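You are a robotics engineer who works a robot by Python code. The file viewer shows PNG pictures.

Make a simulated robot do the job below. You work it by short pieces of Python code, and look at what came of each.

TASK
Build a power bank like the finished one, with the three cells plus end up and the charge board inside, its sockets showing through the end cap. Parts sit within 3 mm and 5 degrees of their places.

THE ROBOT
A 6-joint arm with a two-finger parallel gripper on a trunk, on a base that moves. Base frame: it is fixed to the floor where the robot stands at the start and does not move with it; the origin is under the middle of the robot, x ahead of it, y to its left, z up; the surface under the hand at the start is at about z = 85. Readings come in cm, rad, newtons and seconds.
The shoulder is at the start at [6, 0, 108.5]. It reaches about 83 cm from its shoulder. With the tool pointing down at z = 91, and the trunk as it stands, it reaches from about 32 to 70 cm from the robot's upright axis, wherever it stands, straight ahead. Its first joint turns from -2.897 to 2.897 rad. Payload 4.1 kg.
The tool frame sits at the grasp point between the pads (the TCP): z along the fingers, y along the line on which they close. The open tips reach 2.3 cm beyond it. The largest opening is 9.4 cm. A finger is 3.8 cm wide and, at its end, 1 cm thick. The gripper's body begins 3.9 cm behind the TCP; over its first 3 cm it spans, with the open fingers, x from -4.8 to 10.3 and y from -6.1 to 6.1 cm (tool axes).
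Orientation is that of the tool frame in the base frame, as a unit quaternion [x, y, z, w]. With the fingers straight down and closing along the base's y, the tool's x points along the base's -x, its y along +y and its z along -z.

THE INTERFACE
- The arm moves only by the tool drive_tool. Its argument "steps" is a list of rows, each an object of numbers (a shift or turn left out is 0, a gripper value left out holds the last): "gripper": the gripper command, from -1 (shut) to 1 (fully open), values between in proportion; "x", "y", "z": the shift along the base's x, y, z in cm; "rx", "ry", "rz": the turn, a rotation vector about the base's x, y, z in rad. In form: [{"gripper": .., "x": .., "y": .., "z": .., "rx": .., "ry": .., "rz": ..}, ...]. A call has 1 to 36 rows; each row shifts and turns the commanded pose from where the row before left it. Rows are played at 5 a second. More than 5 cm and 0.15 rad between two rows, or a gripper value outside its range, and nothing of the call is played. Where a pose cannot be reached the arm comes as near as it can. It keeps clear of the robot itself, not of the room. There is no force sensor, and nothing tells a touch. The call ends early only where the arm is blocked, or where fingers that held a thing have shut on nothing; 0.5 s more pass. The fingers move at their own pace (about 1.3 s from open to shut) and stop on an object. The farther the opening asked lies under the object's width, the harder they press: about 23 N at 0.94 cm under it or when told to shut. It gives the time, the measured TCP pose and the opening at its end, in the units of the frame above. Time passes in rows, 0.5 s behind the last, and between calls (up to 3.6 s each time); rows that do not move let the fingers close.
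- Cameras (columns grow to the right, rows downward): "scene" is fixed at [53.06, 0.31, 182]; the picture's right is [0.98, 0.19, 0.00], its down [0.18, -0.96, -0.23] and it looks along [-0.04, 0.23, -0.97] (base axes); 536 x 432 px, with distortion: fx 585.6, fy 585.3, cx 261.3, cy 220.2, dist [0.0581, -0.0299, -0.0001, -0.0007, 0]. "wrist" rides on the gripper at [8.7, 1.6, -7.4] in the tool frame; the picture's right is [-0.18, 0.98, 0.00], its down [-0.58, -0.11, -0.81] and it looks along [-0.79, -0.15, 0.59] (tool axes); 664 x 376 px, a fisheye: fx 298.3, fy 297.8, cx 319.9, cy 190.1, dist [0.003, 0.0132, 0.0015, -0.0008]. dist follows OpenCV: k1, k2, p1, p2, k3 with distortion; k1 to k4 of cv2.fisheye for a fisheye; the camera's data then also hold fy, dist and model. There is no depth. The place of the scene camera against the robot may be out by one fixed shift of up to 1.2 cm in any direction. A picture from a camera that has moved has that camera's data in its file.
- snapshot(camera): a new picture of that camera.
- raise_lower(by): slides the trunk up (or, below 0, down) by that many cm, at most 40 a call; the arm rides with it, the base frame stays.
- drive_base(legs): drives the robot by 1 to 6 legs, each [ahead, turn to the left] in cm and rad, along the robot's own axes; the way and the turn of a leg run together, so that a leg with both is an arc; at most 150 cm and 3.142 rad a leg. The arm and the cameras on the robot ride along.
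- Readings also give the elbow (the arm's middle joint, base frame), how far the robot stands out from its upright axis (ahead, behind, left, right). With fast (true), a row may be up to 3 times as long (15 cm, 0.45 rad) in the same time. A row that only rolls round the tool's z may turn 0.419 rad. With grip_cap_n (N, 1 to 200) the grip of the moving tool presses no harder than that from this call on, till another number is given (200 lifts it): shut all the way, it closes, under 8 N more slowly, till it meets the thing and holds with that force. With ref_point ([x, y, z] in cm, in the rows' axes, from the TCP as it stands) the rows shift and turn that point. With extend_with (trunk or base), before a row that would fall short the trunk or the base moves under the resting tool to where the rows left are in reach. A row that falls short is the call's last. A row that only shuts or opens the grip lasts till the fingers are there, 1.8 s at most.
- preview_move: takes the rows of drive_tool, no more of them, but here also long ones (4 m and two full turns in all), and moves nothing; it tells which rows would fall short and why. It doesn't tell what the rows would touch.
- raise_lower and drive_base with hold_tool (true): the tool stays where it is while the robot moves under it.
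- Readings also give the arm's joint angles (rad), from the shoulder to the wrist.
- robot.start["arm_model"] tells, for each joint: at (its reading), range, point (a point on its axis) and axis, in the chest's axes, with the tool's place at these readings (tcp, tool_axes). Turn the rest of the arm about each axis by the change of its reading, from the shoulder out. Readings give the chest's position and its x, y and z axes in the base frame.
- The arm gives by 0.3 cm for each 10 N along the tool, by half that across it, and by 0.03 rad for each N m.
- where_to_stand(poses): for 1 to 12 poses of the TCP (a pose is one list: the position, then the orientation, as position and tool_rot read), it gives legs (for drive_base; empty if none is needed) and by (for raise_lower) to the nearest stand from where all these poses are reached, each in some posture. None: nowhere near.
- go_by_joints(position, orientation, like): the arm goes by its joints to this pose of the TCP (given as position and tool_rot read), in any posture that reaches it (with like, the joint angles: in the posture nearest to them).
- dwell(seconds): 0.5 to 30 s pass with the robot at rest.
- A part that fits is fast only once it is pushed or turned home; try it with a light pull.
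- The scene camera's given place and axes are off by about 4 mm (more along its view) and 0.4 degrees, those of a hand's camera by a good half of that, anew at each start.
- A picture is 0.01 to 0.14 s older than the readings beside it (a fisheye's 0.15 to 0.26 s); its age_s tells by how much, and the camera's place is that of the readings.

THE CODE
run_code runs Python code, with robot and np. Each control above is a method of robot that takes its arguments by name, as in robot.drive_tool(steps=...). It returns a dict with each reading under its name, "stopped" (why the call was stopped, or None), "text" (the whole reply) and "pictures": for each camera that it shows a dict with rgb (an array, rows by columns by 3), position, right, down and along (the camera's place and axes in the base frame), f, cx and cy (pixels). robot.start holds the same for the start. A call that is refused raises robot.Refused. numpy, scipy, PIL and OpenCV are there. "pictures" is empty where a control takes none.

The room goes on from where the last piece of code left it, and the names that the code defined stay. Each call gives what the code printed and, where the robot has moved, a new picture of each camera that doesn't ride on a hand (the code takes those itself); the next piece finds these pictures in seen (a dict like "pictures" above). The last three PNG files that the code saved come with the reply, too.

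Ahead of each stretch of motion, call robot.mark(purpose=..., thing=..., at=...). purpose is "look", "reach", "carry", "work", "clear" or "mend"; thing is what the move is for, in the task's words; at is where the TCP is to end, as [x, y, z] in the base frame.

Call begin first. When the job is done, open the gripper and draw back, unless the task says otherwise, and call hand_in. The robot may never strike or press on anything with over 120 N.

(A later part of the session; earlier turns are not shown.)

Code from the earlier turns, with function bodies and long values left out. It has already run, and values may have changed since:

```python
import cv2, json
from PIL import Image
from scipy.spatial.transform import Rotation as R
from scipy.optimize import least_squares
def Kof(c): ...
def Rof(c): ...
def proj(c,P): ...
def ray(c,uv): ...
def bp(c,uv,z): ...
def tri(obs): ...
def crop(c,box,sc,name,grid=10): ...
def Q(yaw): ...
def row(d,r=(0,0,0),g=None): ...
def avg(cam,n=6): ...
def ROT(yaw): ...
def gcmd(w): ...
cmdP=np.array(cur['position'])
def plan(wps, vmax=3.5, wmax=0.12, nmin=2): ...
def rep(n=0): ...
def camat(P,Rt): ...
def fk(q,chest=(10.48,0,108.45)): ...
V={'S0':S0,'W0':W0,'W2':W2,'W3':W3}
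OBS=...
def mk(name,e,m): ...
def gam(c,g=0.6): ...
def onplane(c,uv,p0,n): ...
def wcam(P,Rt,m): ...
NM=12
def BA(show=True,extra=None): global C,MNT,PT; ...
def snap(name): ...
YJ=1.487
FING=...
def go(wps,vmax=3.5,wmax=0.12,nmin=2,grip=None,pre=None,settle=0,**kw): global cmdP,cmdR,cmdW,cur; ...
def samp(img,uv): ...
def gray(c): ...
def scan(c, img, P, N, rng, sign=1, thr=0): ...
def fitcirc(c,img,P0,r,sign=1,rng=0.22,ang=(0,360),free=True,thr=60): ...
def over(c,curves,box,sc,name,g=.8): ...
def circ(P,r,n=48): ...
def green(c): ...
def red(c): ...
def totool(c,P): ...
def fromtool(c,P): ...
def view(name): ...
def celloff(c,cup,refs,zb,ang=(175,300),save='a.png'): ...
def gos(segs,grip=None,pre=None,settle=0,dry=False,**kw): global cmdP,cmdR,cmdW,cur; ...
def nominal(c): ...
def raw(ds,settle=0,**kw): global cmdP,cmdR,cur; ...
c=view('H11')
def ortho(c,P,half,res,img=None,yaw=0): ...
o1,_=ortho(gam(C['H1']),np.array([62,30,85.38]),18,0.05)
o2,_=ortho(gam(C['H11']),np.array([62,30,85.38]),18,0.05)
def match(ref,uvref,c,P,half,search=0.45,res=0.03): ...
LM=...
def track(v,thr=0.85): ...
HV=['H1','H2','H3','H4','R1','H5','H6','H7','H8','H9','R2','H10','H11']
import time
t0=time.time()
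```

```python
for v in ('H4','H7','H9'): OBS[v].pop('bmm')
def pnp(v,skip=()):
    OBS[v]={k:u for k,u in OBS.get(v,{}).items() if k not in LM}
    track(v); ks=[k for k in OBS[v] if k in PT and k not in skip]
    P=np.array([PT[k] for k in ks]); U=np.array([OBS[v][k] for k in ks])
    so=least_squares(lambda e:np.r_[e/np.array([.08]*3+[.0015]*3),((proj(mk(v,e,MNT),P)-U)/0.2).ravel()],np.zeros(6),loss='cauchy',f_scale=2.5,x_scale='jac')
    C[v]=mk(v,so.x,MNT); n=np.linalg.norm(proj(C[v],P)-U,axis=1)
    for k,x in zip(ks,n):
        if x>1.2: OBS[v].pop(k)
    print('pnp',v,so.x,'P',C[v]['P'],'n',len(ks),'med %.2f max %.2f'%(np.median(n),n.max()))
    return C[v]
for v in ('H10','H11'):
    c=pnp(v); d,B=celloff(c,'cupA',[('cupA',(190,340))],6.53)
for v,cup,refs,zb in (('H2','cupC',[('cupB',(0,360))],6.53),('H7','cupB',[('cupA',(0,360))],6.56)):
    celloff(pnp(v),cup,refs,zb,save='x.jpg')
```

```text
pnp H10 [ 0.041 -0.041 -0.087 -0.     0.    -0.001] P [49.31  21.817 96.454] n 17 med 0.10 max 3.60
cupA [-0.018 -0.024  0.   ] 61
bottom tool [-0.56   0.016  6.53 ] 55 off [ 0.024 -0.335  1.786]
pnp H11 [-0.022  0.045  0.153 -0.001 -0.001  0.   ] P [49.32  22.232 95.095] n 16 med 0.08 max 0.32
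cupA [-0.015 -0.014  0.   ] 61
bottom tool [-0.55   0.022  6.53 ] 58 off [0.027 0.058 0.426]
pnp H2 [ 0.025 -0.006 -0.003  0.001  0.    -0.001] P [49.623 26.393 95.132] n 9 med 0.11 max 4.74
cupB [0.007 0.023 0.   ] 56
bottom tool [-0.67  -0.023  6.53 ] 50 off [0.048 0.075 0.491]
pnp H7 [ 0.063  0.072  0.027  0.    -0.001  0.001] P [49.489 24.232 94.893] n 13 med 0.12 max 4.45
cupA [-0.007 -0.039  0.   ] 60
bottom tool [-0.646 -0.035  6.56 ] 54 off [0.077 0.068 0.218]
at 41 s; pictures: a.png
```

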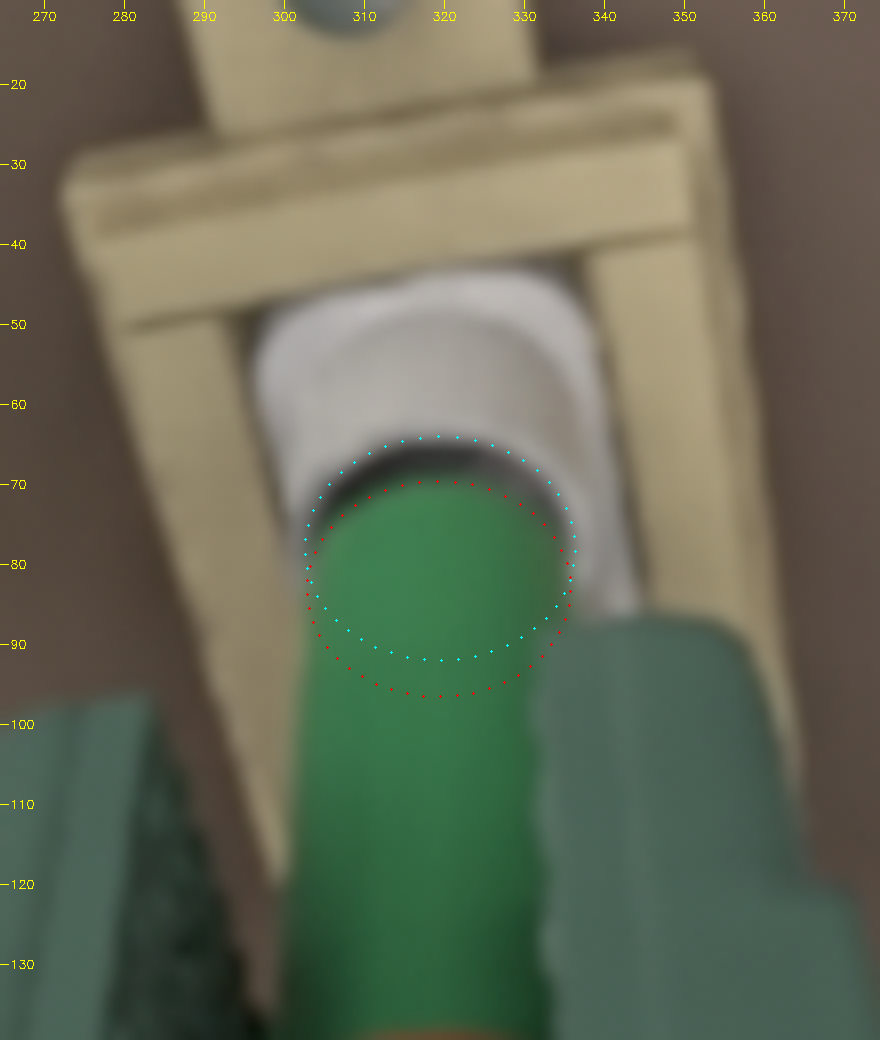

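```python
raw([(-0.02,-0.05,-0.15),(0,0,-0.25),(0,0,-0.3),(0,0,-0.3)])
c=view('H12'); c=pnp('H12')
crop(gam(c,.8),(255,10,385,220),5,'a.png');
```

```text
rows 4 stopped None cmd [49.23 22.16 94.15] meas [49.2, 22.13, 93.97] d [-0.03 -0.03 -0.18] dR [ 0.003  0.003 -0.002] w 1.74 q [-0.593, 0.405, 0.0, 2.059, 0.003, 0.679, -0.894] trunk [-51.5, 7.5]
  fk [49.262 22.122 94.045]
pnp H12 [ 0.005  0.03   0.082 -0.    -0.    -0.001] P [49.256 22.212 94.114] n 16 med 0.11 max 0.24
at 42 s; pictures: scene, a.png
```

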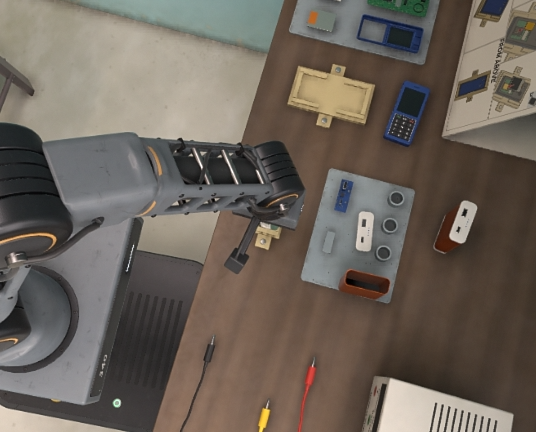

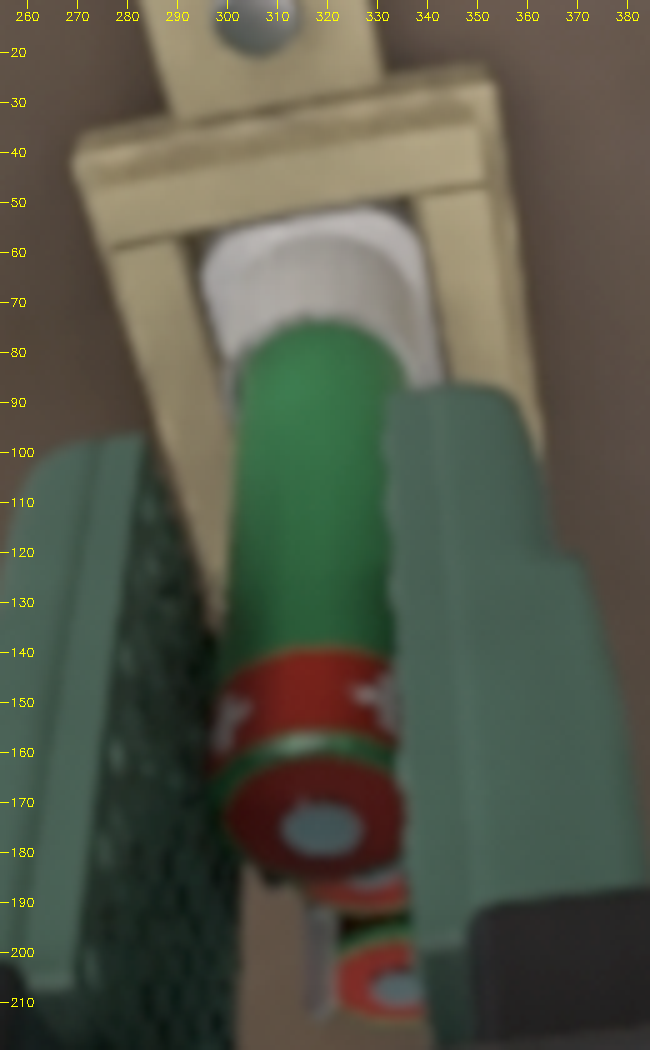

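```python
robot.mark(purpose='work',thing='third cell',at=[49.25,22.2,92.9])
go([(cmdP+[0,0,-1.55],None,None)],vmax=.8)
c=view('H13'); c=pnp('H13')
crop(gam(c,.8),(255,10,385,220),5,'a.png');
if abs(c['P'][2]-92.92)<0.15:
    robot.mark(purpose='clear',thing='third cell',at=[49.3,22.2,97])
    go([(cmdP+[0.05,0,4.5],None,None)],vmax=2.5,pre=3.4,settle=1)
    c=view('R3'); c=pnp('R3')
    crop(gam(c,.8),(255,20,385,200),6,'b.png');
crop(gam(C['G2'],.8),(430,70,510,170),10,'c.png');
```

```text
rows 4 stopped None cmd [49.23 22.16 92.6 ] meas [49.22, 22.12, 92.94] d [-0.01 -0.04  0.34] dR [ 0.004  0.001 -0.002] w 1.74 q [-0.592, 0.433, 0.0, 2.061, 0.009, 0.646, -0.899] trunk [-51.5, 7.5]
  fk [49.316 22.186 92.89 ]
pnp H13 [-0.036 -0.022  0.014 -0.001  0.001  0.   ] P [49.259 22.165 92.943] n 17 med 0.17 max 1.37
rows 6 stopped None cmd [49.28 22.16 97.1 ] meas [49.25, 22.06, 97.09] d [-0.03 -0.1  -0.01] dR [-0.004 -0.001 -0.002] w 3.36 q [-0.593, 0.339, 0.0, 2.044, -0.005, 0.759, -0.887] trunk [-51.5, 7.5]
  fk [49.354 22.07  97.032]
pnp R3 [ 0.01   0.001 -0.282  0.001  0.     0.   ] P [49.335 22.103 96.763] n 13 med 0.09 max 0.65
Traceback (most recent call last):
  File "code37", line 11, in <module>
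    crop(gam(C['G2'],.8),(430,70,510,170),10,'c.png');
             ~^^^^^^
KeyError: 'G2'
at 45 s; pictures: scene, a.png, b.png
```

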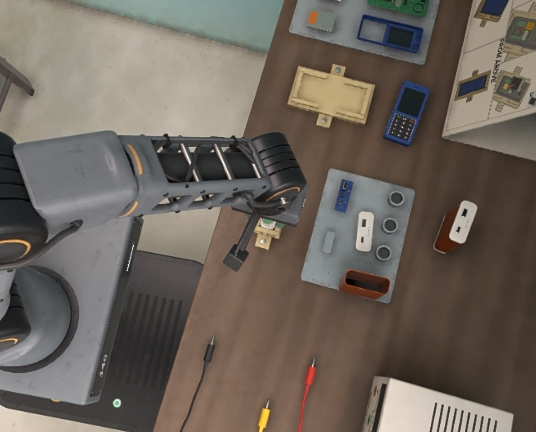

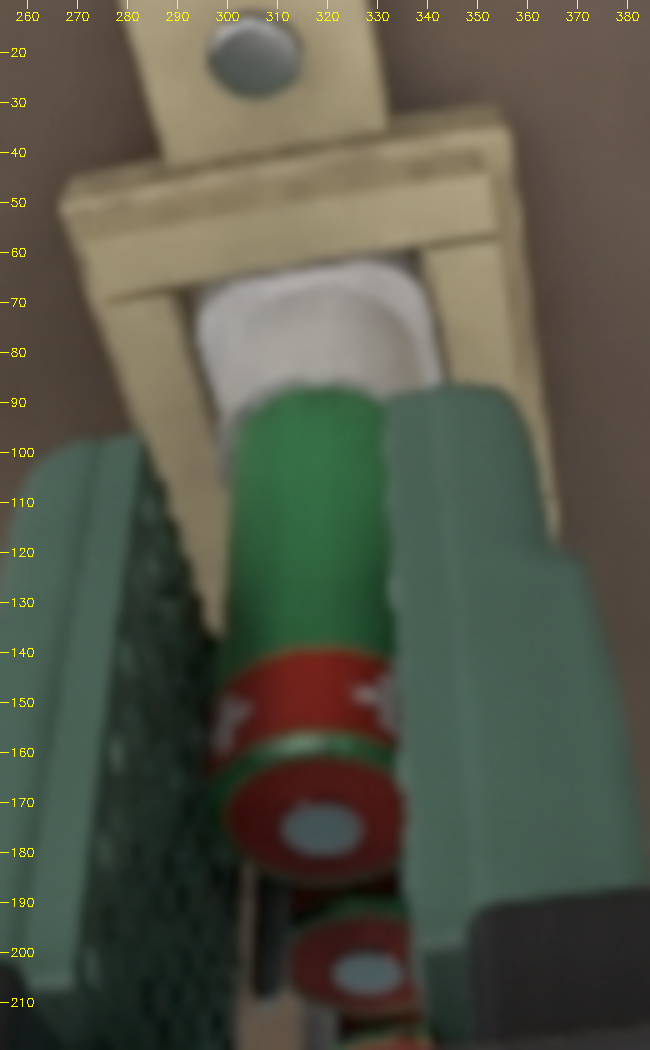

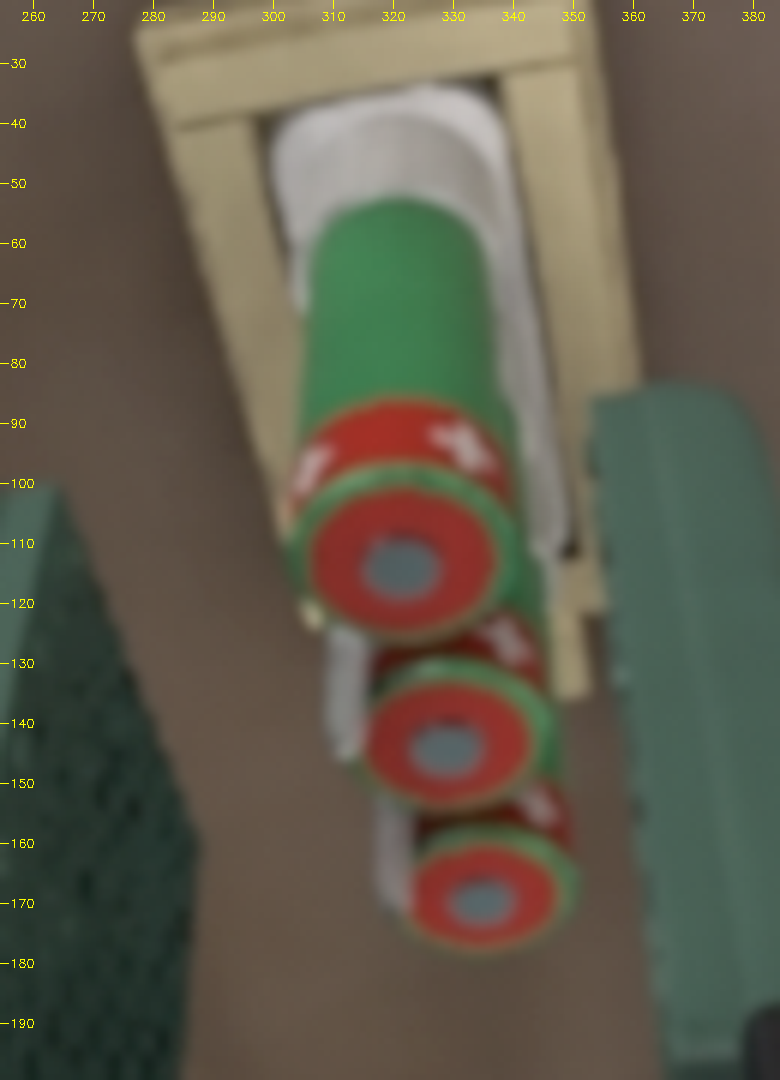

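```python
g=np.mean([PT[k] for k in ('bmm','bmp','bpm','bpp')],0)
robot.mark(purpose='reach',thing='charge board',at=[float(g[0]),float(g[1]),87.9])
go([((55,26,97),None,None),((g[0]-.5,g[1]-.2,93),None,None),((g[0],g[1],89.3),ROT(YJ-0.002),3.0)],vmax=3,settle=1)
c=view('B1'); c=pnp('B1')
crop(gam(c,.8),(0,0,664,376),2,'a.png',50);
crop(gam(c,.8),(255,50,385,190),8,'b.png');
```

```text
rows 9 stopped None cmd [60.933 29.403 89.3  ] meas [60.92, 29.45, 88.92] d [-0.013  0.047 -0.38 ] dR [ 0.003 -0.    -0.   ] w 3.05 q [-0.585, 0.841, 0.0, 1.457, 0.002, 0.841, -0.901] trunk [-51.5, 7.5]
  fk [60.908 29.448 89.181]
pnp B1 [-0.089 -0.043  0.094  0.    -0.001  0.   ] P [60.816 29.415 89.2  ] n 5 med 0.41 max 0.86
at 47 s; pictures: scene, a.png, b.png
```

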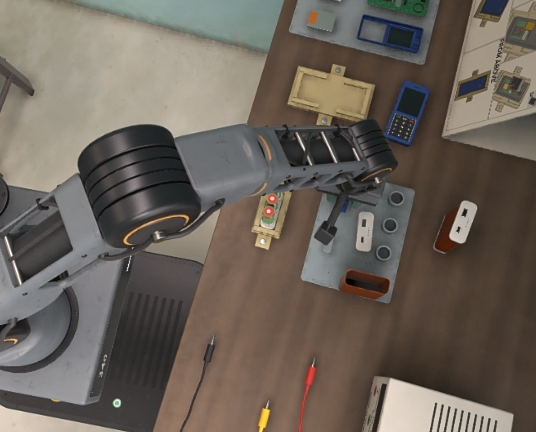

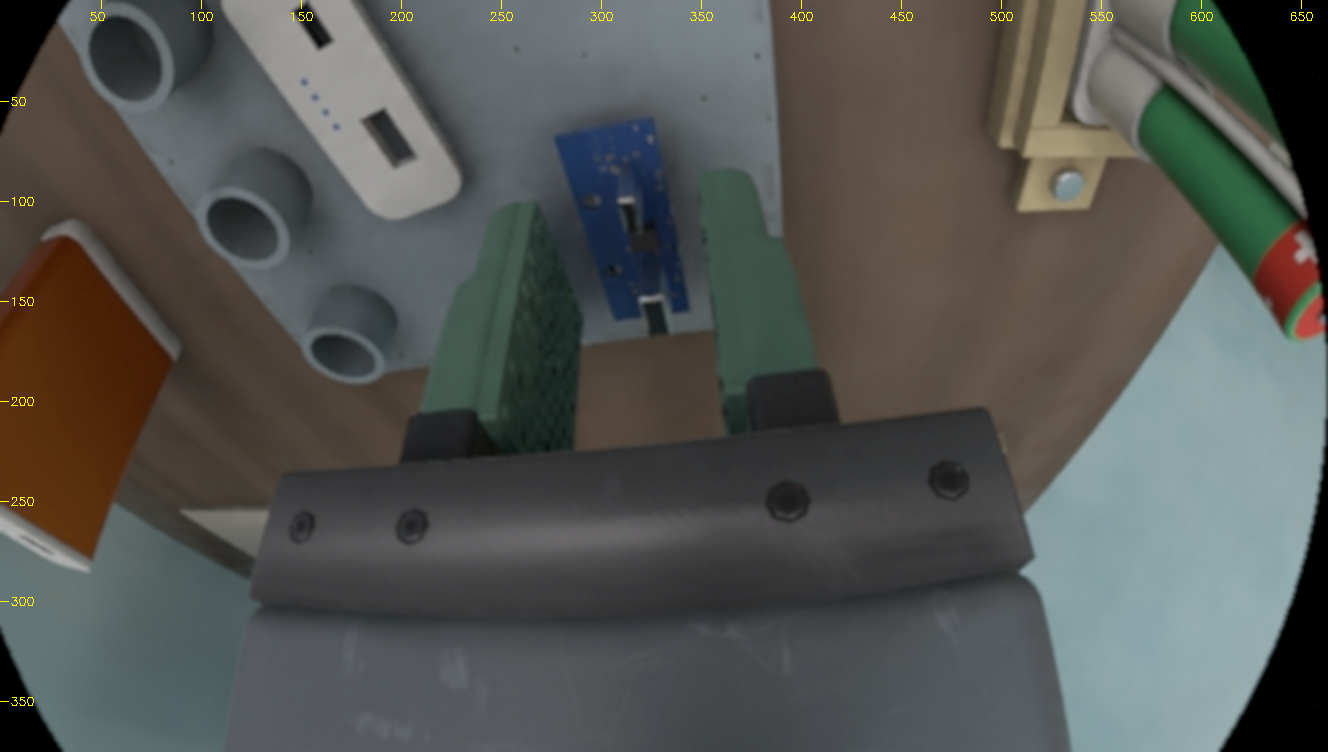

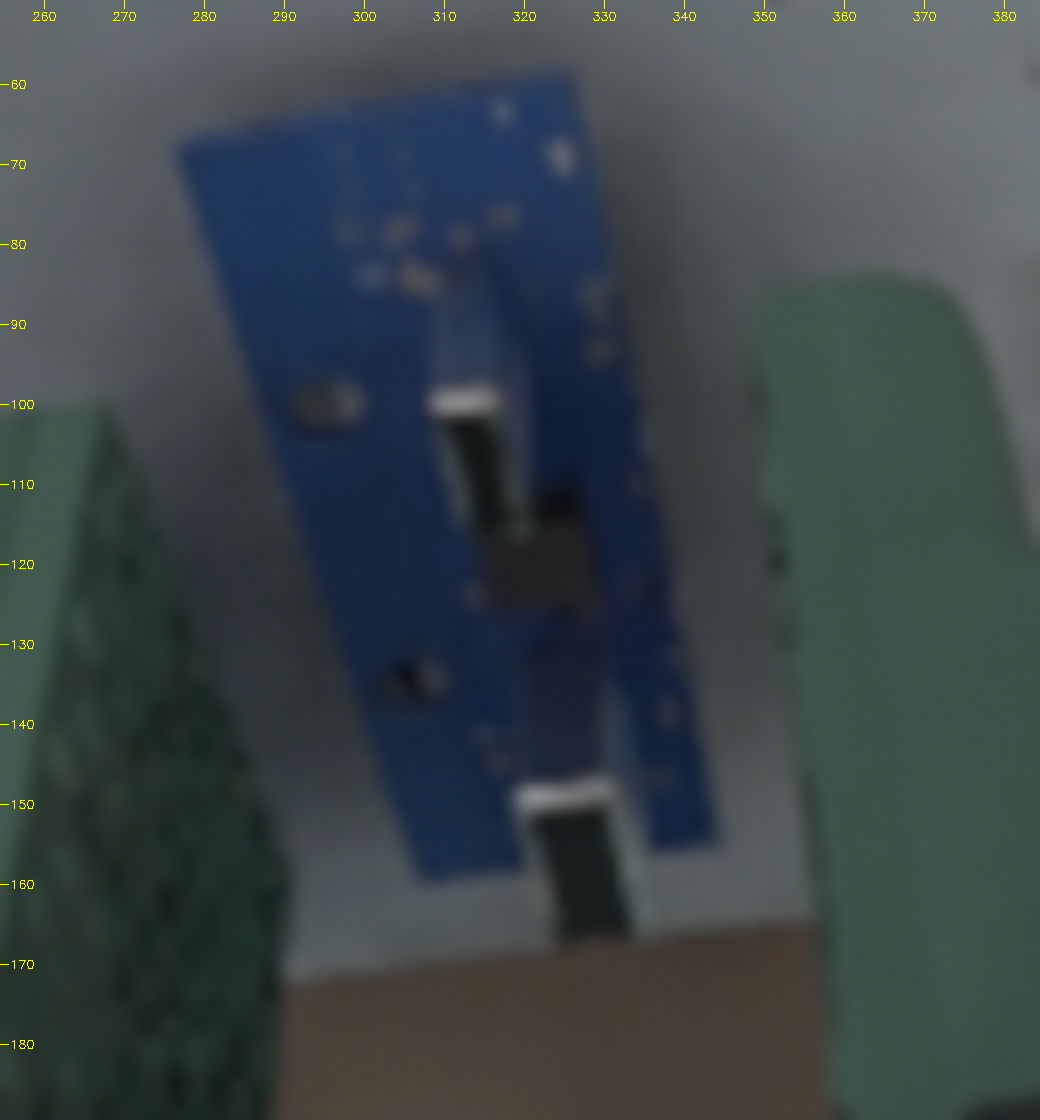

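```python
print({k:proj(c,PT[k]) for k in ('sp1','sp2','sp3','sp5','screw1','capA','h1','h2','h3','finA','bpm','bmm','bmp','bpp')}); print(OBS['B1'])
for v in ('G2','G3'):
    V[v].pop('nom',None); C[v]=mk(v,np.zeros(6),MNT)
crop(gam(C['G2'],.8),(430,70,510,170),10,'c.png');
crop(gam(c,.8),(30,0,270,200),5,'a.png');
crop(gam(c,.8),(490,0,664,180),5,'b.png');
```

```text
{'sp1': array([355.06 ,  90.701]), 'sp2': array([371.213, 135.584]), 'sp3': array([257.37 ,  23.396]), 'sp5': array([350.045,  48.525]), 'screw1': array([531.482,  91.551]), 'capA': array([193.7  ,  68.201]), 'h1': array([170.478, 176.403]), 'h2': array([120.596, 112.235]), 'h3': array([62.706, 27.425]), 'finA': array([ 18.604, 270.503]), 'bpm': array([275.603,  67.742]), 'bmm': array([325.369,  58.832]), 'bmp': array([343.657, 153.833]), 'bpp': array([306.051, 159.056])}
{'capA': (np.float64(193.68103640801073), np.float64(68.10437649238474)), 'bpm': (np.float64(276.3837306246341), np.float64(68.10109834976144)), 'bmm': (np.float64(325.0750468769729), np.float64(58.81192007843751)), 'h2': (np.float64(119.87736937063164), np.float64(112.14711522429191)), 'h1': (np.float64(170.8791385276412), np.float64(176.3144605509353))}
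at 47 s; pictures: c.png, a.png, b.png
```

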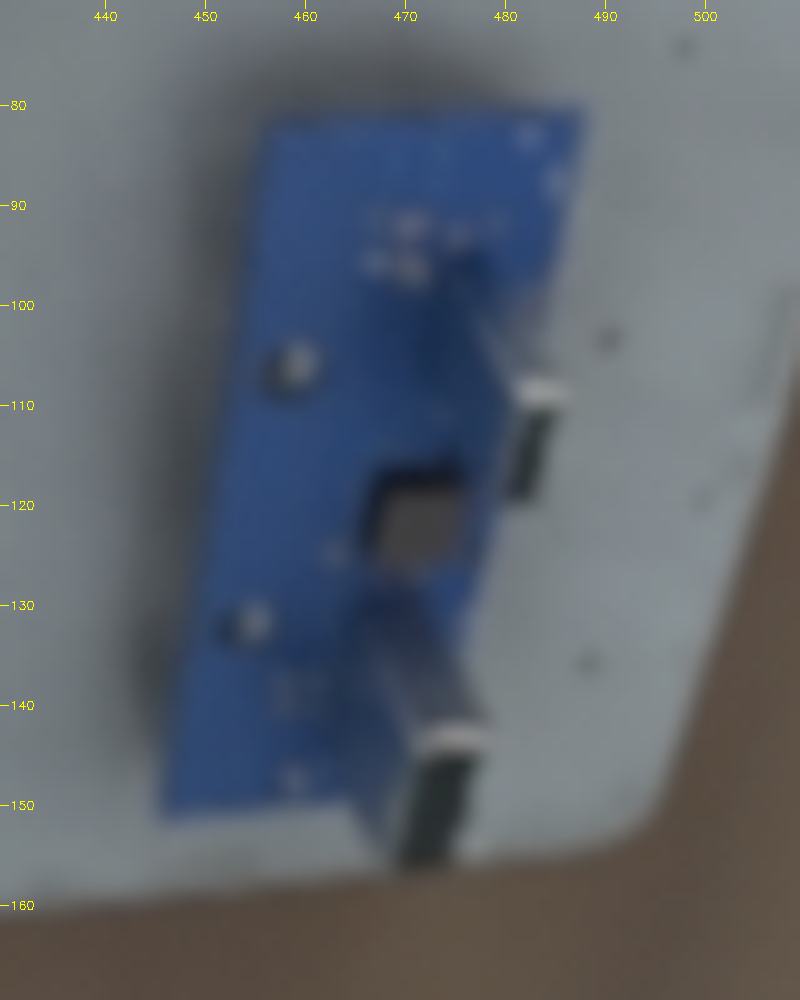

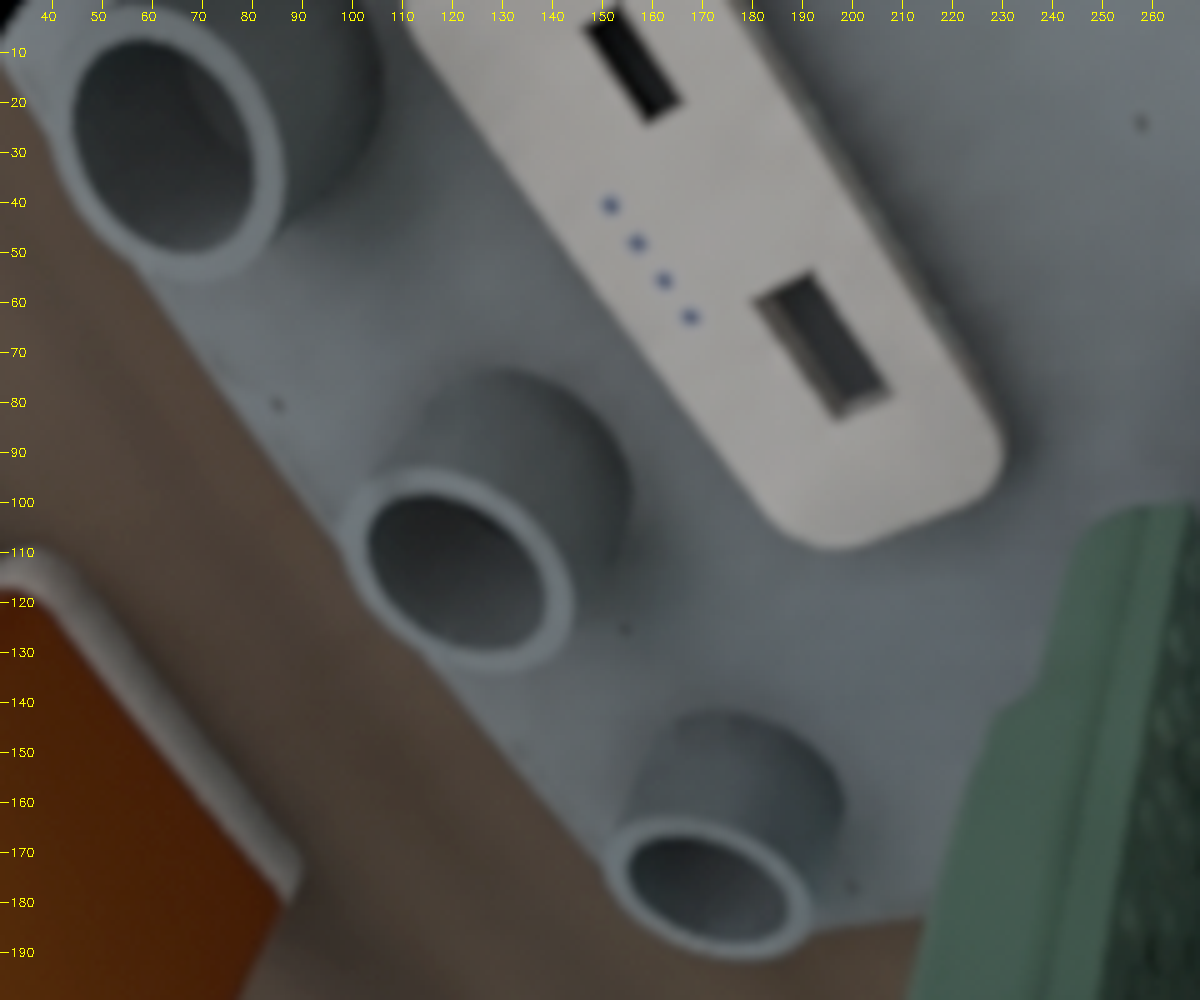

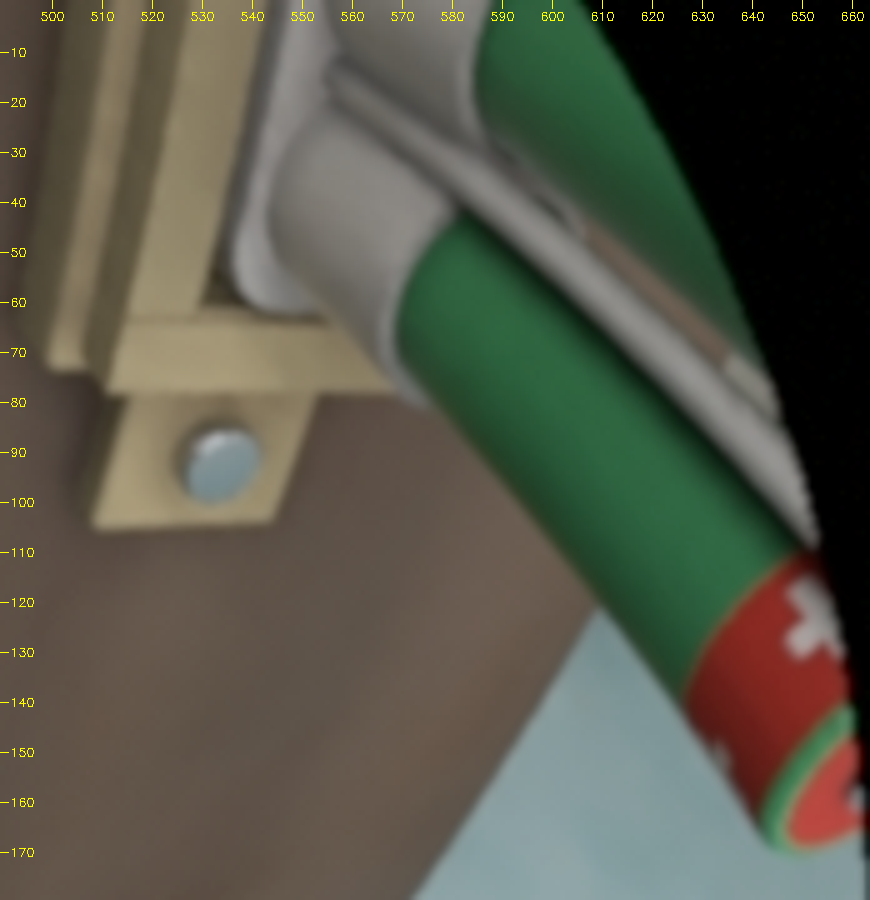

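```python
OBS['B1']=dict(wA=(317.3,63.4),wB=(324.6,69.1),sC=(312.6,99.8),sA=(325.1,148.8),sp3=(257.7,24.1),sp5=(351.5,48.5),capA=(193.9,68.9),capC=(156.1,12.7),screw1=(533.7,92.3),bpm=(276.4,67.9),bmm=(326.5,58.3),bmp=(344.6,155.3),bpp=(306.9,160),hole2=(295.4,100.3),hole1=(306.6,134.5))
OBS['G2']=dict(wA=(482.4,83.1),wB=(485.1,87.7),sC=(483.4,108.7),sA=(474.9,143.4),sp1=(490.4,103.5),sp2=(488.3,135.8),sp5=(498,74.2),bpp=(445.2,152.1),bpm=(455.8,81.1),bmm=(488.5,79.8),hole2=(458.6,106.7),hole1=(454,132.2),capA=(396,72.5),capC=(385.5,23),screw1=(590.5,108),sp3=(447.5,48),finC=(131.5,233.5))
OBS['G3']=dict(wB=(501.7,6.4),sC=(502.4,25.9),sA=(493.6,75.2),sp1=(507.8,33.8),sp2=(506.1,77.7),bpp=(457.1,92.6),hole2=(471.7,30.1),hole1=(467.3,65.7),screw1=(617.5,51.5),finC=(60,170),finA=(100.5,212.5),screwP=(517,176))
OBS['W3'].update(sC=(339.5,104),sA=(343.6,128.6)); OBS['W4'].update(sC=(453.2,127.2),sA=(447.7,152.8))
for v,ks in (('B1',('h1','h2','h3')),('G2',('h3',)),('G3',('h2',)),('H11',('h1','h2','h3'))):
    for k in ks:
        P0=np.r_[PT['c'+k[1]][:2],86.97]
        P_,r_,n_=fitcirc(C[v],gray(C[v]),P0,0.95,rng=.25,thr=30); print(v,k,P_,r_,n_,proj(C[v],P_))
        if v=='H11': LM[k]=('H11',tuple(proj(C[v],P_)),86.97,1.1)
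        else: OBS[v][k]=tuple(proj(C[v],P_))
PT['h1']=np.r_[PT['c1'][:2],86.97]
for v in HV+['H12','H13','R3']: pnp(v)
import inspect
def BA(show=True,extra=None):
    global C,PT,MNT
    vs=[v for v in OBS if len(OBS[v])>2]; names=sorted({k for v in vs for k in OBS[v] if sum(k in OBS[u] for u in vs)>1})
    x0=np.r_[MNT,np.zeros(6*len(vs)),np.concatenate([PT[k] if k in PT else tri([(V[v],OBS[v][k]) for v in vs if k in OBS[v]])[0] for k in names])]
    def un(x): return x[:NM],{v:x[NM+6*i:NM+6+6*i] for i,v in enumerate(vs)},dict(zip(names,x[NM+6*len(vs):].reshape(-1,3)))
    def res(x):
        m,E,P=un(x); o=[m/np.array([.15]*3+[.003]*3+[.003,1,1,.05,.2,.05])]
        ct=wcam(np.zeros(3),R.identity(),m)
        o.append(((proj(ct,[[sx*(1.9+m[9]),sy*(w_/2+m[10]),2.3+m[11]] for w_,(sx,sy),uv in FING])-[f_[2] for f_ in FING])/0.8).ravel())
        for v in vs:
            o.append(E[v]/np.array([.8]*3+[.006]*3 if v[0]=='S' else [.07]*3+[.0012]*3))
            ks=[k for k in OBS[v] if k in P]
            o.append(((proj(mk(v,E[v],m),[P[k] for k in ks])-np.array([OBS[v][k] for k in ks]))/(0.2 if v[0]=='S' else 0.25)).ravel())
        return np.concatenate(o)
    so=least_squares(res,x0,loss='soft_l1',f_scale=1.5,x_scale='jac',max_nfev=30); MNT,E,PT=un(so.x); sd=np.sqrt(np.diag(np.linalg.inv(so.jac.T@so.jac))); SD=un(sd)
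    C.update({v:mk(v,E[v],MNT) for v in vs})
    print('mount',MNT)
    for v in vs:
        ks=[k for k in OBS[v] if k in PT]; d=proj(C[v],[PT[k] for k in ks])-np.array([OBS[v][k] for k in ks]); n=np.linalg.norm(d,axis=1)
        print(v,E[v],'rms %.2f'%np.sqrt((n**2).mean()),ks[n.argmax()],'%.2f'%n.max())
    if show:
        for k in names: print(k,PT[k],SD[2][k])
BA()
print(C['B1']['P'])
for k in ('bmm','bmp','bpm','bpp','hole1','hole2','wA','wB','sC','sA','sp3','sp5'): print(k,totool(C['B1'],PT[k]))
```

```text
B1 h1 [69.631 30.471 86.97 ] 0.9763294884373579 58 [171.027 177.864]
B1 h2 [69.207 25.621 86.97 ] 0.9782431984998003 61 [120.565 114.704]
B1 h3 [68.776 20.788 86.97 ] 0.9797848391610606 61 [61.823 29.547]
G2 h3 [68.721 20.8   86.97 ] 0.9770050419262093 43 [297.043  14.491]
G3 h2 [69.116 25.526 86.97 ] 0.9773369950449149 41 [300.148  11.997]
H11 h1 [69.6   30.408 86.97 ] 0.9103021031120299 35 [146.683 194.834]
H11 h2 [69.158 25.61  86.97 ] 0.9290237533091981 44 [118.113 164.689]
H11 h3 [68.733 20.828 86.97 ] 0.9312838898160577 46 [ 85.979 128.18 ]
pnp H1 [ 0.005 -0.019 -0.062 -0.001  0.001  0.   ] P [49.657 26.416 96.668] n 18 med 0.14 max 4.82
pnp H2 [ 0.018 -0.009  0.009  0.001  0.    -0.001] P [49.617 26.39  95.143] n 9 med 0.12 max 4.74
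pnp H3 [-0.012  0.023 -0.052  0.     0.001  0.   ] P [49.635 26.324 94.013] n 10 med 0.18 max 4.95
pnp H4 [-0.003 -0.019  0.018 -0.     0.     0.   ] P [49.568 26.287 92.951] n 10 med 0.17 max 4.53
pnp R1 [ 0.02  -0.022 -0.284 -0.001  0.001 -0.   ] P [49.419 26.217 96.705] n 11 med 0.12 max 4.30
pnp H5 [ 0.012  0.03   0.006 -0.     0.    -0.001] P [49.475 24.135 96.818] n 12 med 0.11 max 1.05
pnp H6 [-0.037 -0.017  0.148  0.     0.    -0.   ] P [49.394 24.296 95.241] n 12 med 0.20 max 1.13
pnp H7 [ 0.063  0.073  0.032  0.    -0.001  0.   ] P [49.488 24.234 94.899] n 13 med 0.16 max 4.42
pnp H8 [-0.004  0.063  0.047 -0.    -0.001  0.   ] P [49.393 24.089 94.184] n 14 med 0.11 max 0.99
pnp H9 [ 0.005  0.002  0.016  0.     0.    -0.001] P [49.397 24.093 92.968] n 14 med 0.12 max 0.97
pnp R2 [-0.009 -0.005  0.043 -0.    -0.    -0.001] P [49.406 24.105 96.867] n 13 med 0.19 max 1.00
pnp H10 [ 0.044 -0.039 -0.081 -0.001  0.001 -0.001] P [49.313 21.82  96.459] n 17 med 0.16 max 3.56
pnp H11 [-0.02   0.049  0.157 -0.001 -0.001  0.   ] P [49.322 22.236 95.099] n 16 med 0.14 max 0.87
pnp H12 [ 0.005  0.031  0.085 -0.     0.    -0.001] P [49.256 22.213 94.117] n 16 med 0.16 max 0.88
pnp H13 [-0.036 -0.02   0.015 -0.002  0.001  0.   ] P [49.259 22.167 92.944] n 17 med 0.22 max 1.36
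pnp R3 [ 0.012  0.006 -0.272 -0.     0.001  0.   ] P [49.337 22.108 96.773] n 16 med 0.20 max 0.95
mount [-0.244  0.146 -0.02  -0.001 -0.001 -0.     0.001  0.334 -0.08  -0.034
  0.137 -0.001]
W2 [-0.06  -0.151 -0.018 -0.     0.     0.   ] rms 0.24 bmm 0.48
W3 [-0.043 -0.01   0.007  0.001  0.001 -0.   ] rms 0.23 bpm 0.49
S0 [-0.73   0.165 -0.974 -0.001 -0.     0.001] rms 0.16 hole2 0.48
W0 [-0.066  0.012  0.026  0.    -0.     0.001] rms 0.31 finA 0.44
W1 [ 0.074 -0.034 -0.027 -0.001 -0.    -0.002] rms 0.20 finC 0.25
W4 [ 0.004 -0.042  0.     0.001  0.    -0.   ] rms 0.24 sA 0.78
G1 [ 0.03   0.039  0.046  0.    -0.    -0.   ] rms 0.36 sp3 0.90
H1 [ 0.002 -0.034 -0.062 -0.     0.001  0.001] rms 0.24 post1 0.52
H2 [ 0.025 -0.005 -0.004  0.     0.    -0.001] rms 0.18 sp1 0.37
H3 [-0.005  0.032 -0.065  0.     0.001  0.   ] rms 0.23 bpm 0.44
H4 [ 0.008 -0.01   0.006 -0.    -0.     0.   ] rms 0.17 sp5 0.39
R1 [ 0.024 -0.018 -0.298 -0.     0.    -0.   ] rms 0.14 screwP 0.26
H5 [ 0.018  0.03  -0.011  0.     0.    -0.   ] rms 0.16 bmm 0.42
H6 [-0.022 -0.007  0.116  0.    -0.    -0.   ] rms 0.21 sp5 0.37
H7 [ 0.063  0.078  0.037  0.    -0.001  0.   ] rms 0.14 bpm 0.24
H8 [-0.003  0.063  0.047 -0.    -0.001  0.   ] rms 0.20 bmm 0.61
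H9 [ 0.002  0.001  0.014  0.     0.    -0.   ] rms 0.14 bpm 0.27
R2 [ 0.003 -0.005  0.021 -0.    -0.001 -0.   ] rms 0.18 finC 0.36
H10 [ 0.038 -0.043 -0.086 -0.     0.001 -0.001] rms 0.14 sp5 0.26
H11 [-0.022  0.035  0.155 -0.    -0.001  0.   ] rms 0.11 bmm 0.28
H12 [ 0.003  0.019  0.08   0.    -0.    -0.001] rms 0.16 bmm 0.36
H13 [-0.043 -0.028  0.008 -0.     0.     0.   ] rms 0.21 bmm 0.63
R3 [ 0.006  0.006 -0.277 -0.     0.     0.   ] rms 0.19 bmm 0.50
B1 [-0.036 -0.036  0.014 -0.    -0.001 -0.   ] rms 0.28 sp3 0.60
G2 [-0.004  0.021 -0.016 -0.001 -0.     0.001] rms 0.41 bpm 1.18
G3 [0.011 0.042 0.009 0.    0.    0.   ] rms 0.32 screwP 0.90
blk [58.982 19.474 85.747] [0.052 0.063 0.104]
bmm [59.685 26.649 86.153] [0.032 0.066 0.09 ]
bmp [60.19  32.233 86.152] [0.036 0.077 0.099]
bpm [61.677 26.507 86.156] [0.034 0.067 0.091]
bpp [62.156 32.076 86.17 ] [0.035 0.074 0.096]
c1 [69.505 30.322 91.875] [0.046 0.079 0.095]
c2 [69.097 25.536 91.865] [0.045 0.074 0.092]
c3 [68.689 20.769 91.86 ] [0.046 0.074 0.098]
capA [64.939 25.35  86.105] [0.037 0.068 0.092]
capC [65.086 22.492 86.082] [0.038 0.067 0.091]
cupA [49.314 22.727 88.147] [0.029 0.058 0.086]
cupB [49.49  24.822 88.124] [0.029 0.06  0.087]
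cupC [49.662 26.925 88.121] [0.029 0.061 0.088]
finA [78.738 27.748 93.834] [0.063 0.084 0.098]
finC [78.092 24.933 93.825] [0.061 0.081 0.096]
h1 [69.448 30.269 87.098] [0.129 0.12  0.131]
h2 [69.116 25.569 87.015] [0.044 0.072 0.094]
h3 [68.712 20.802 86.992] [0.044 0.068 0.093]
hole1 [61.623 30.332 86.18 ] [0.034 0.071 0.094]
hole2 [61.457 28.248 86.191] [0.034 0.069 0.093]
jg1 [50.535 21.247 86.436] [0.039 0.077 0.144]
jg2 [47.893 21.472 86.403] [0.029 0.088 0.17 ]
post1 [50.208 25.768 93.777] [0.03  0.062 0.084]
post2 [50.044 23.659 93.814] [0.03  0.061 0.084]
sA [60.698 30.189 87.507] [0.034 0.072 0.093]
sC [60.462 27.51  87.483] [0.033 0.068 0.091]
screw1 [49.984 30.377 85.636] [0.034 0.065 0.091]
screw2 [49.034 19.257 85.527] [0.045 0.075 0.138]
screwP [55.526 42.29  85.666] [0.039 0.083 0.099]
sp1 [58.91  29.039 85.385] [0.031 0.066 0.091]
sp2 [58.629 32.029 85.39 ] [0.037 0.077 0.098]
sp3 [61.886 24.746 85.348] [0.034 0.066 0.091]
sp4 [60.611 16.195 85.311] [0.096 0.063 0.14 ]
sp5 [58.677 26.858 85.395] [0.031 0.065 0.09 ]
wA [60.072 26.743 86.215] [0.033 0.068 0.094]
wB [59.87  27.072 86.224] [0.032 0.067 0.092]
[60.87  29.422 89.12 ]
bmm [2.873 0.944 2.958]
bmp [-2.734  0.924  2.974]
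bpm [ 2.843 -1.053  2.958]
bpp [-2.747 -1.048  2.959]
hole1 [-0.964 -0.668  2.944]
hole2 [ 1.127 -0.683  2.927]
wA [2.745 0.567 2.897]
wB [2.435 0.796 2.888]
sC [1.944 0.243 1.632]
sA [-0.745  0.239  1.614]
sp3 [ 4.581 -1.412  3.761]
sp5 [2.754 1.967 3.715]
at 47 s; pictures: none, as the robot has not moved
```

```python
go([(cmdP+[0.05,-0.05,-1.17],None,None)],vmax=1,grip=0,grip_cap_n=18)
c=view('B2')
crop(gam(c,.8),(0,0,664,376),2,'a.png',50);
crop(gam(c,.6),(255,60,385,200),8,'b.png');
```

```text
rows 4 stopped None cmd [60.983 29.353 88.13 ] meas [61.02, 29.36, 88.12] d [ 0.037  0.007 -0.01 ] dR [ 0.003 -0.    -0.   ] w 1.97 q [-0.583, 0.866, 0.0, 1.45, 0.002, 0.824, -0.902] trunk [-51.5, 7.5]
  fk [61.024 29.396 88.041]
at 49 s; pictures: scene, a.png, b.png
```

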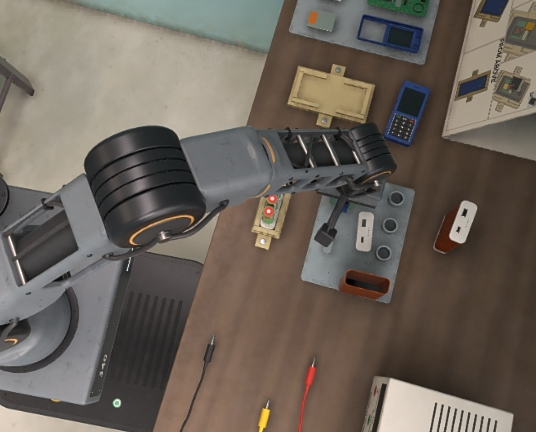

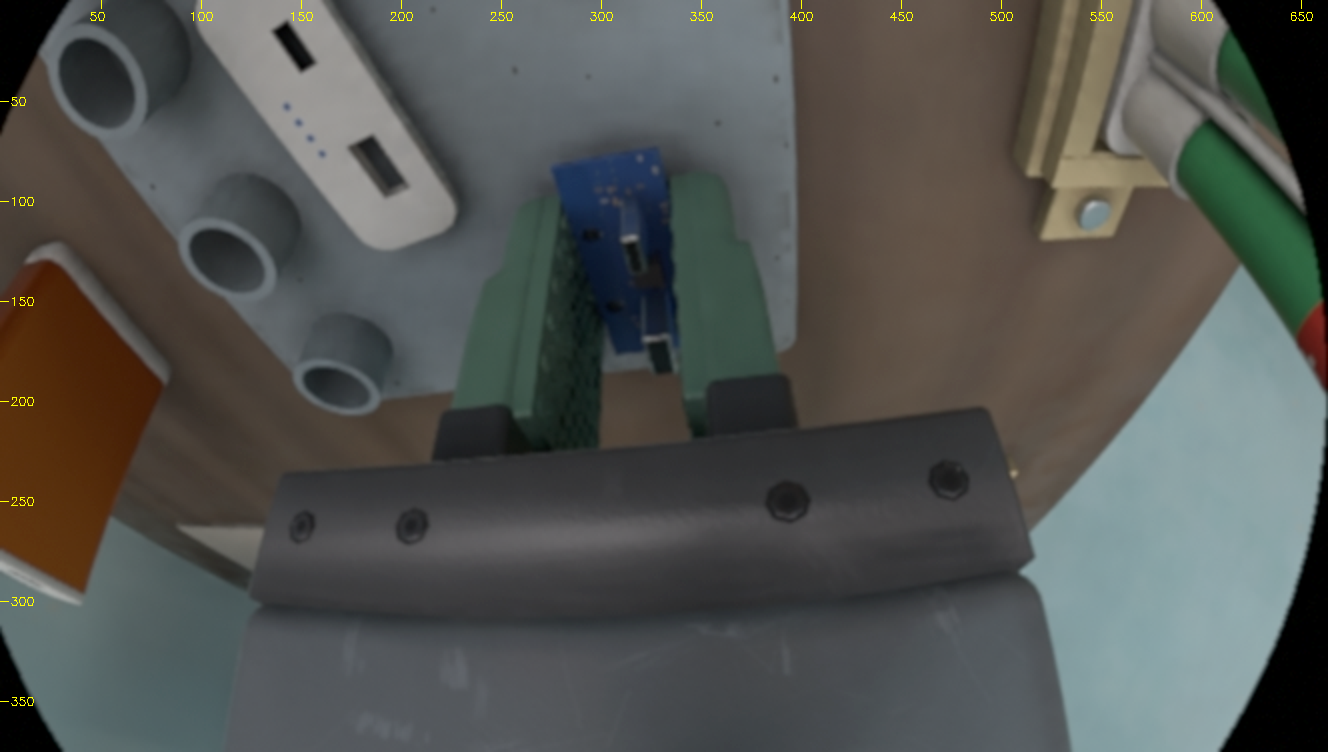

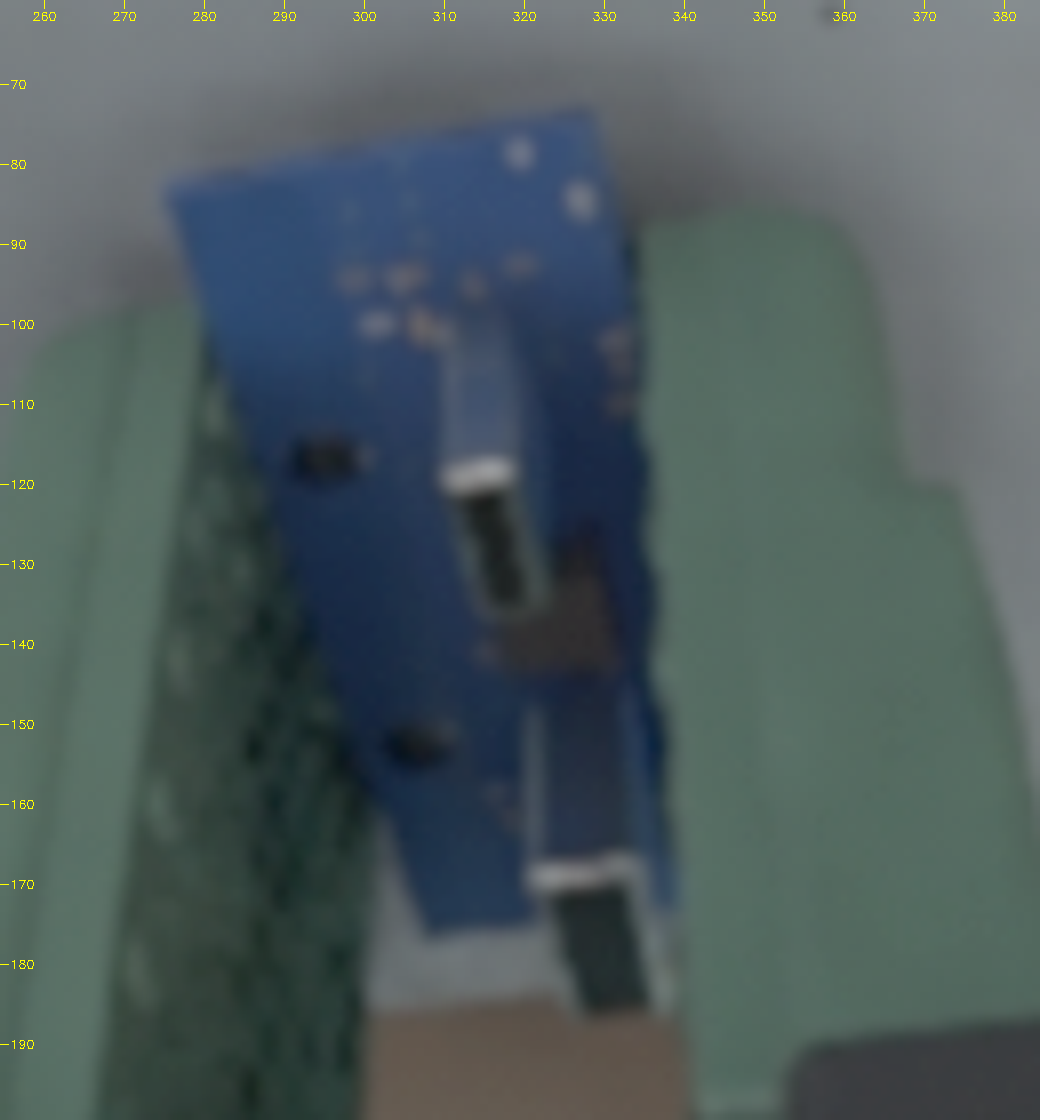

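```python
def pnp2(v,obs):
    ks=list(obs); P=np.array([PT[k] for k in ks]); U=np.array([obs[k] for k in ks])
    so=least_squares(lambda e:np.r_[e/np.array([.08]*3+[.0015]*3),((proj(mk(v,e,MNT),P)-U)/0.25).ravel()],np.zeros(6),loss='cauchy',f_scale=2.5,x_scale='jac')
    C[v]=mk(v,so.x,MNT); print('pnp',v,so.x,C[v]['P'],dict(zip(ks,np.linalg.norm(proj(C[v],P)-U,axis=1).round(2).tolist()))); return C[v]
o=dict(sp3=(257,34.6),sp5=(358,60.9),capA=(189,82.5),capC=(146.5,22.5),screw1=(546.5,106))
for k in ('h1','h2','h3'): o[k]=proj(c,fitcirc(c,gray(c),PT[k],0.95,rng=.25,thr=30)[0])
c=pnp2('B2',o)
bo=dict(wA=(319.4,78.6),wB=(327.1,84.5),sC=(314.3,118.8),sA=(327.5,168.5),bpm=(274.5,82.1),bmm=(329,72.5),bpp=(307.8,177.1),hole2=(295.8,116.9),hole1=(307.3,152.6))
for k in bo: print(k,totool(c,bp(c,bo[k],PT[k][2])),bp(c,bo[k],PT[k][2])-PT[k])
for k in ('bpm','bmm'): LM.pop(k)
# post axes from silhouettes
def postfit(k,vs):
    A=[];b=[]
    for v,z0,z1 in vs:
        c_=C[v]; dv=PT[k]-c_['position']; n=np.array([-dv[1],dv[0],0]); n/=np.linalg.norm(n)
        zs=np.linspace(z0,z1,12); P=np.c_[np.tile(PT[k][:2],(12,1)),zs]; N=np.tile(n,(12,1))
        t1,g1,o1=scan(c_,gray(c_),P+.16*N,N,.15,-1); t2,g2,o2=scan(c_,gray(c_),P-.16*N,-N,.15,-1)
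        off=np.median(t1-t2)/2; print(k,v,'n',n[:2],'off %.3f dia %.3f'%(off,.32+np.median(t1+t2)),'sd %.3f'%np.std(t1-t2)); A.append(n[:2]); b.append(off)
    return PT[k][:2]+np.linalg.lstsq(np.array(A),np.array(b),rcond=None)[0]
p1=postfit('post1',[('W2',92,93.3),('W3',92,93.3),('W4',92,93.3),('G1',92,93.3),('H1',92,93.3)])
p2=postfit('post2',[('W2',92,93.3),('W3',92,93.3),('W4',92,93.3),('G1',91.5,92.5),('H1',92,93.3)])
print(p1,p2,np.linalg.norm(p1-p2),np.arctan2(*(p1-p2)),(PT['cupA']+PT['cupB']+PT['cupC'])/3)
```

```text
pnp B2 [ 0.023 -0.007 -0.045 -0.    -0.001 -0.   ] [61.031 29.409 88.018] {'sp3': 0.74, 'sp5': 0.4, 'capA': 0.55, 'capC': 0.13, 'screw1': 0.23, 'h1': 0.1, 'h2': 0.05, 'h3': 0.16}
wA [2.721 0.644 1.796] [0.085 0.014 0.   ]
wB [2.422 0.87  1.787] [0.086 0.002 0.   ]
sC [1.924 0.316 0.53 ] [0.089 0.01  0.   ]
sA [-0.758  0.323  0.512] [0.078 0.004 0.   ]
bpm [ 2.869 -0.988  1.856] [ 0.093 -0.038  0.   ]
bmm [2.878 1.018 1.857] [ 0.085 -0.015  0.   ]
bpp [-2.792 -0.984  1.856] [0.1   0.032 0.   ]
hole2 [ 1.099 -0.619  1.825] [0.098 0.016 0.   ]
hole1 [-1.045 -0.622  1.841] [0.12  0.068 0.   ]
post1 W2 n [-0.923  0.386] off 0.014 dia 0.343 sd 0.007
post1 W3 n [-0.852 -0.524] off 0.003 dia 0.345 sd 0.006
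post1 W4 n [-0.647 -0.762] off 0.037 dia 0.235 sd 0.006
post1 G1 n [-0.652 -0.758] off 0.030 dia 0.220 sd 0.010
post1 H1 n [-0.929  0.369] off -0.005 dia 0.323 sd 0.011
post2 W2 n [-0.892  0.451] off -0.015 dia 0.315 sd 0.069
post2 W3 n [-0.8   -0.601] off -0.003 dia 0.325 sd 0.004
post2 W4 n [-0.579 -0.815] off 0.025 dia 0.250 sd 0.011
post2 G1 n [-0.585 -0.811] off 0.012 dia 0.235 sd 0.007
post2 H1 n [-0.887  0.461] off -0.008 dia 0.288 sd 0.010
[50.197 25.744] [50.049 23.639] 2.110914182248637 0.07011783621724572 [49.489 24.824 88.131]
at 49 s; pictures: none, as the robot has not moved
```

```python
robot.mark(purpose='carry',thing='charge board',at=[49.5,24.8,94.9])
gos([([((60.9,29.3,91),None,None),((57,27.7,98),None,None),((51,25.2,100),None,None),((49.47,24.76,99.6),ROT(YJ+0.004),None)],3.3),([((49.47,24.76,98.6),None,None)],1.5)],settle=1)
c=view('B3'); c=pnp('B3')
crop(gam(c,.8),(0,0,664,376),2,'a.png',50);
over(c,[circ(np.r_[p1,93.8],.165,12),circ(np.r_[p2,93.8],.165,12),circ(PT['cupA'],.94)],(255,0,385,190),6,'b.png',.6)
over(C['B1'],[np.array([np.r_[p1+[0,e],z] for z in np.arange(86.5,93.8,.2) for e in (-.175,.175)])],(540,0,664,130),8,'c.png')
```

```text
rows 12 stopped None cmd [49.47 24.76 98.6 ] meas [49.62, 24.92, 98.51] d [ 0.15  0.16 -0.09] dR [ 0.003 -0.003  0.002] w 1.96 q [-0.644, 0.353, 0.0, 1.97, 0.0, 0.815, -0.848] trunk [-51.5, 7.5]
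  fk [49.537 24.808 98.424]
pnp B3 [-0.008  0.018 -0.01   0.    -0.    -0.001] P [49.532 24.849 98.429] n 11 med 0.12 max 0.39
at 52 s; pictures: scene, a.png, b.png, c.png
```

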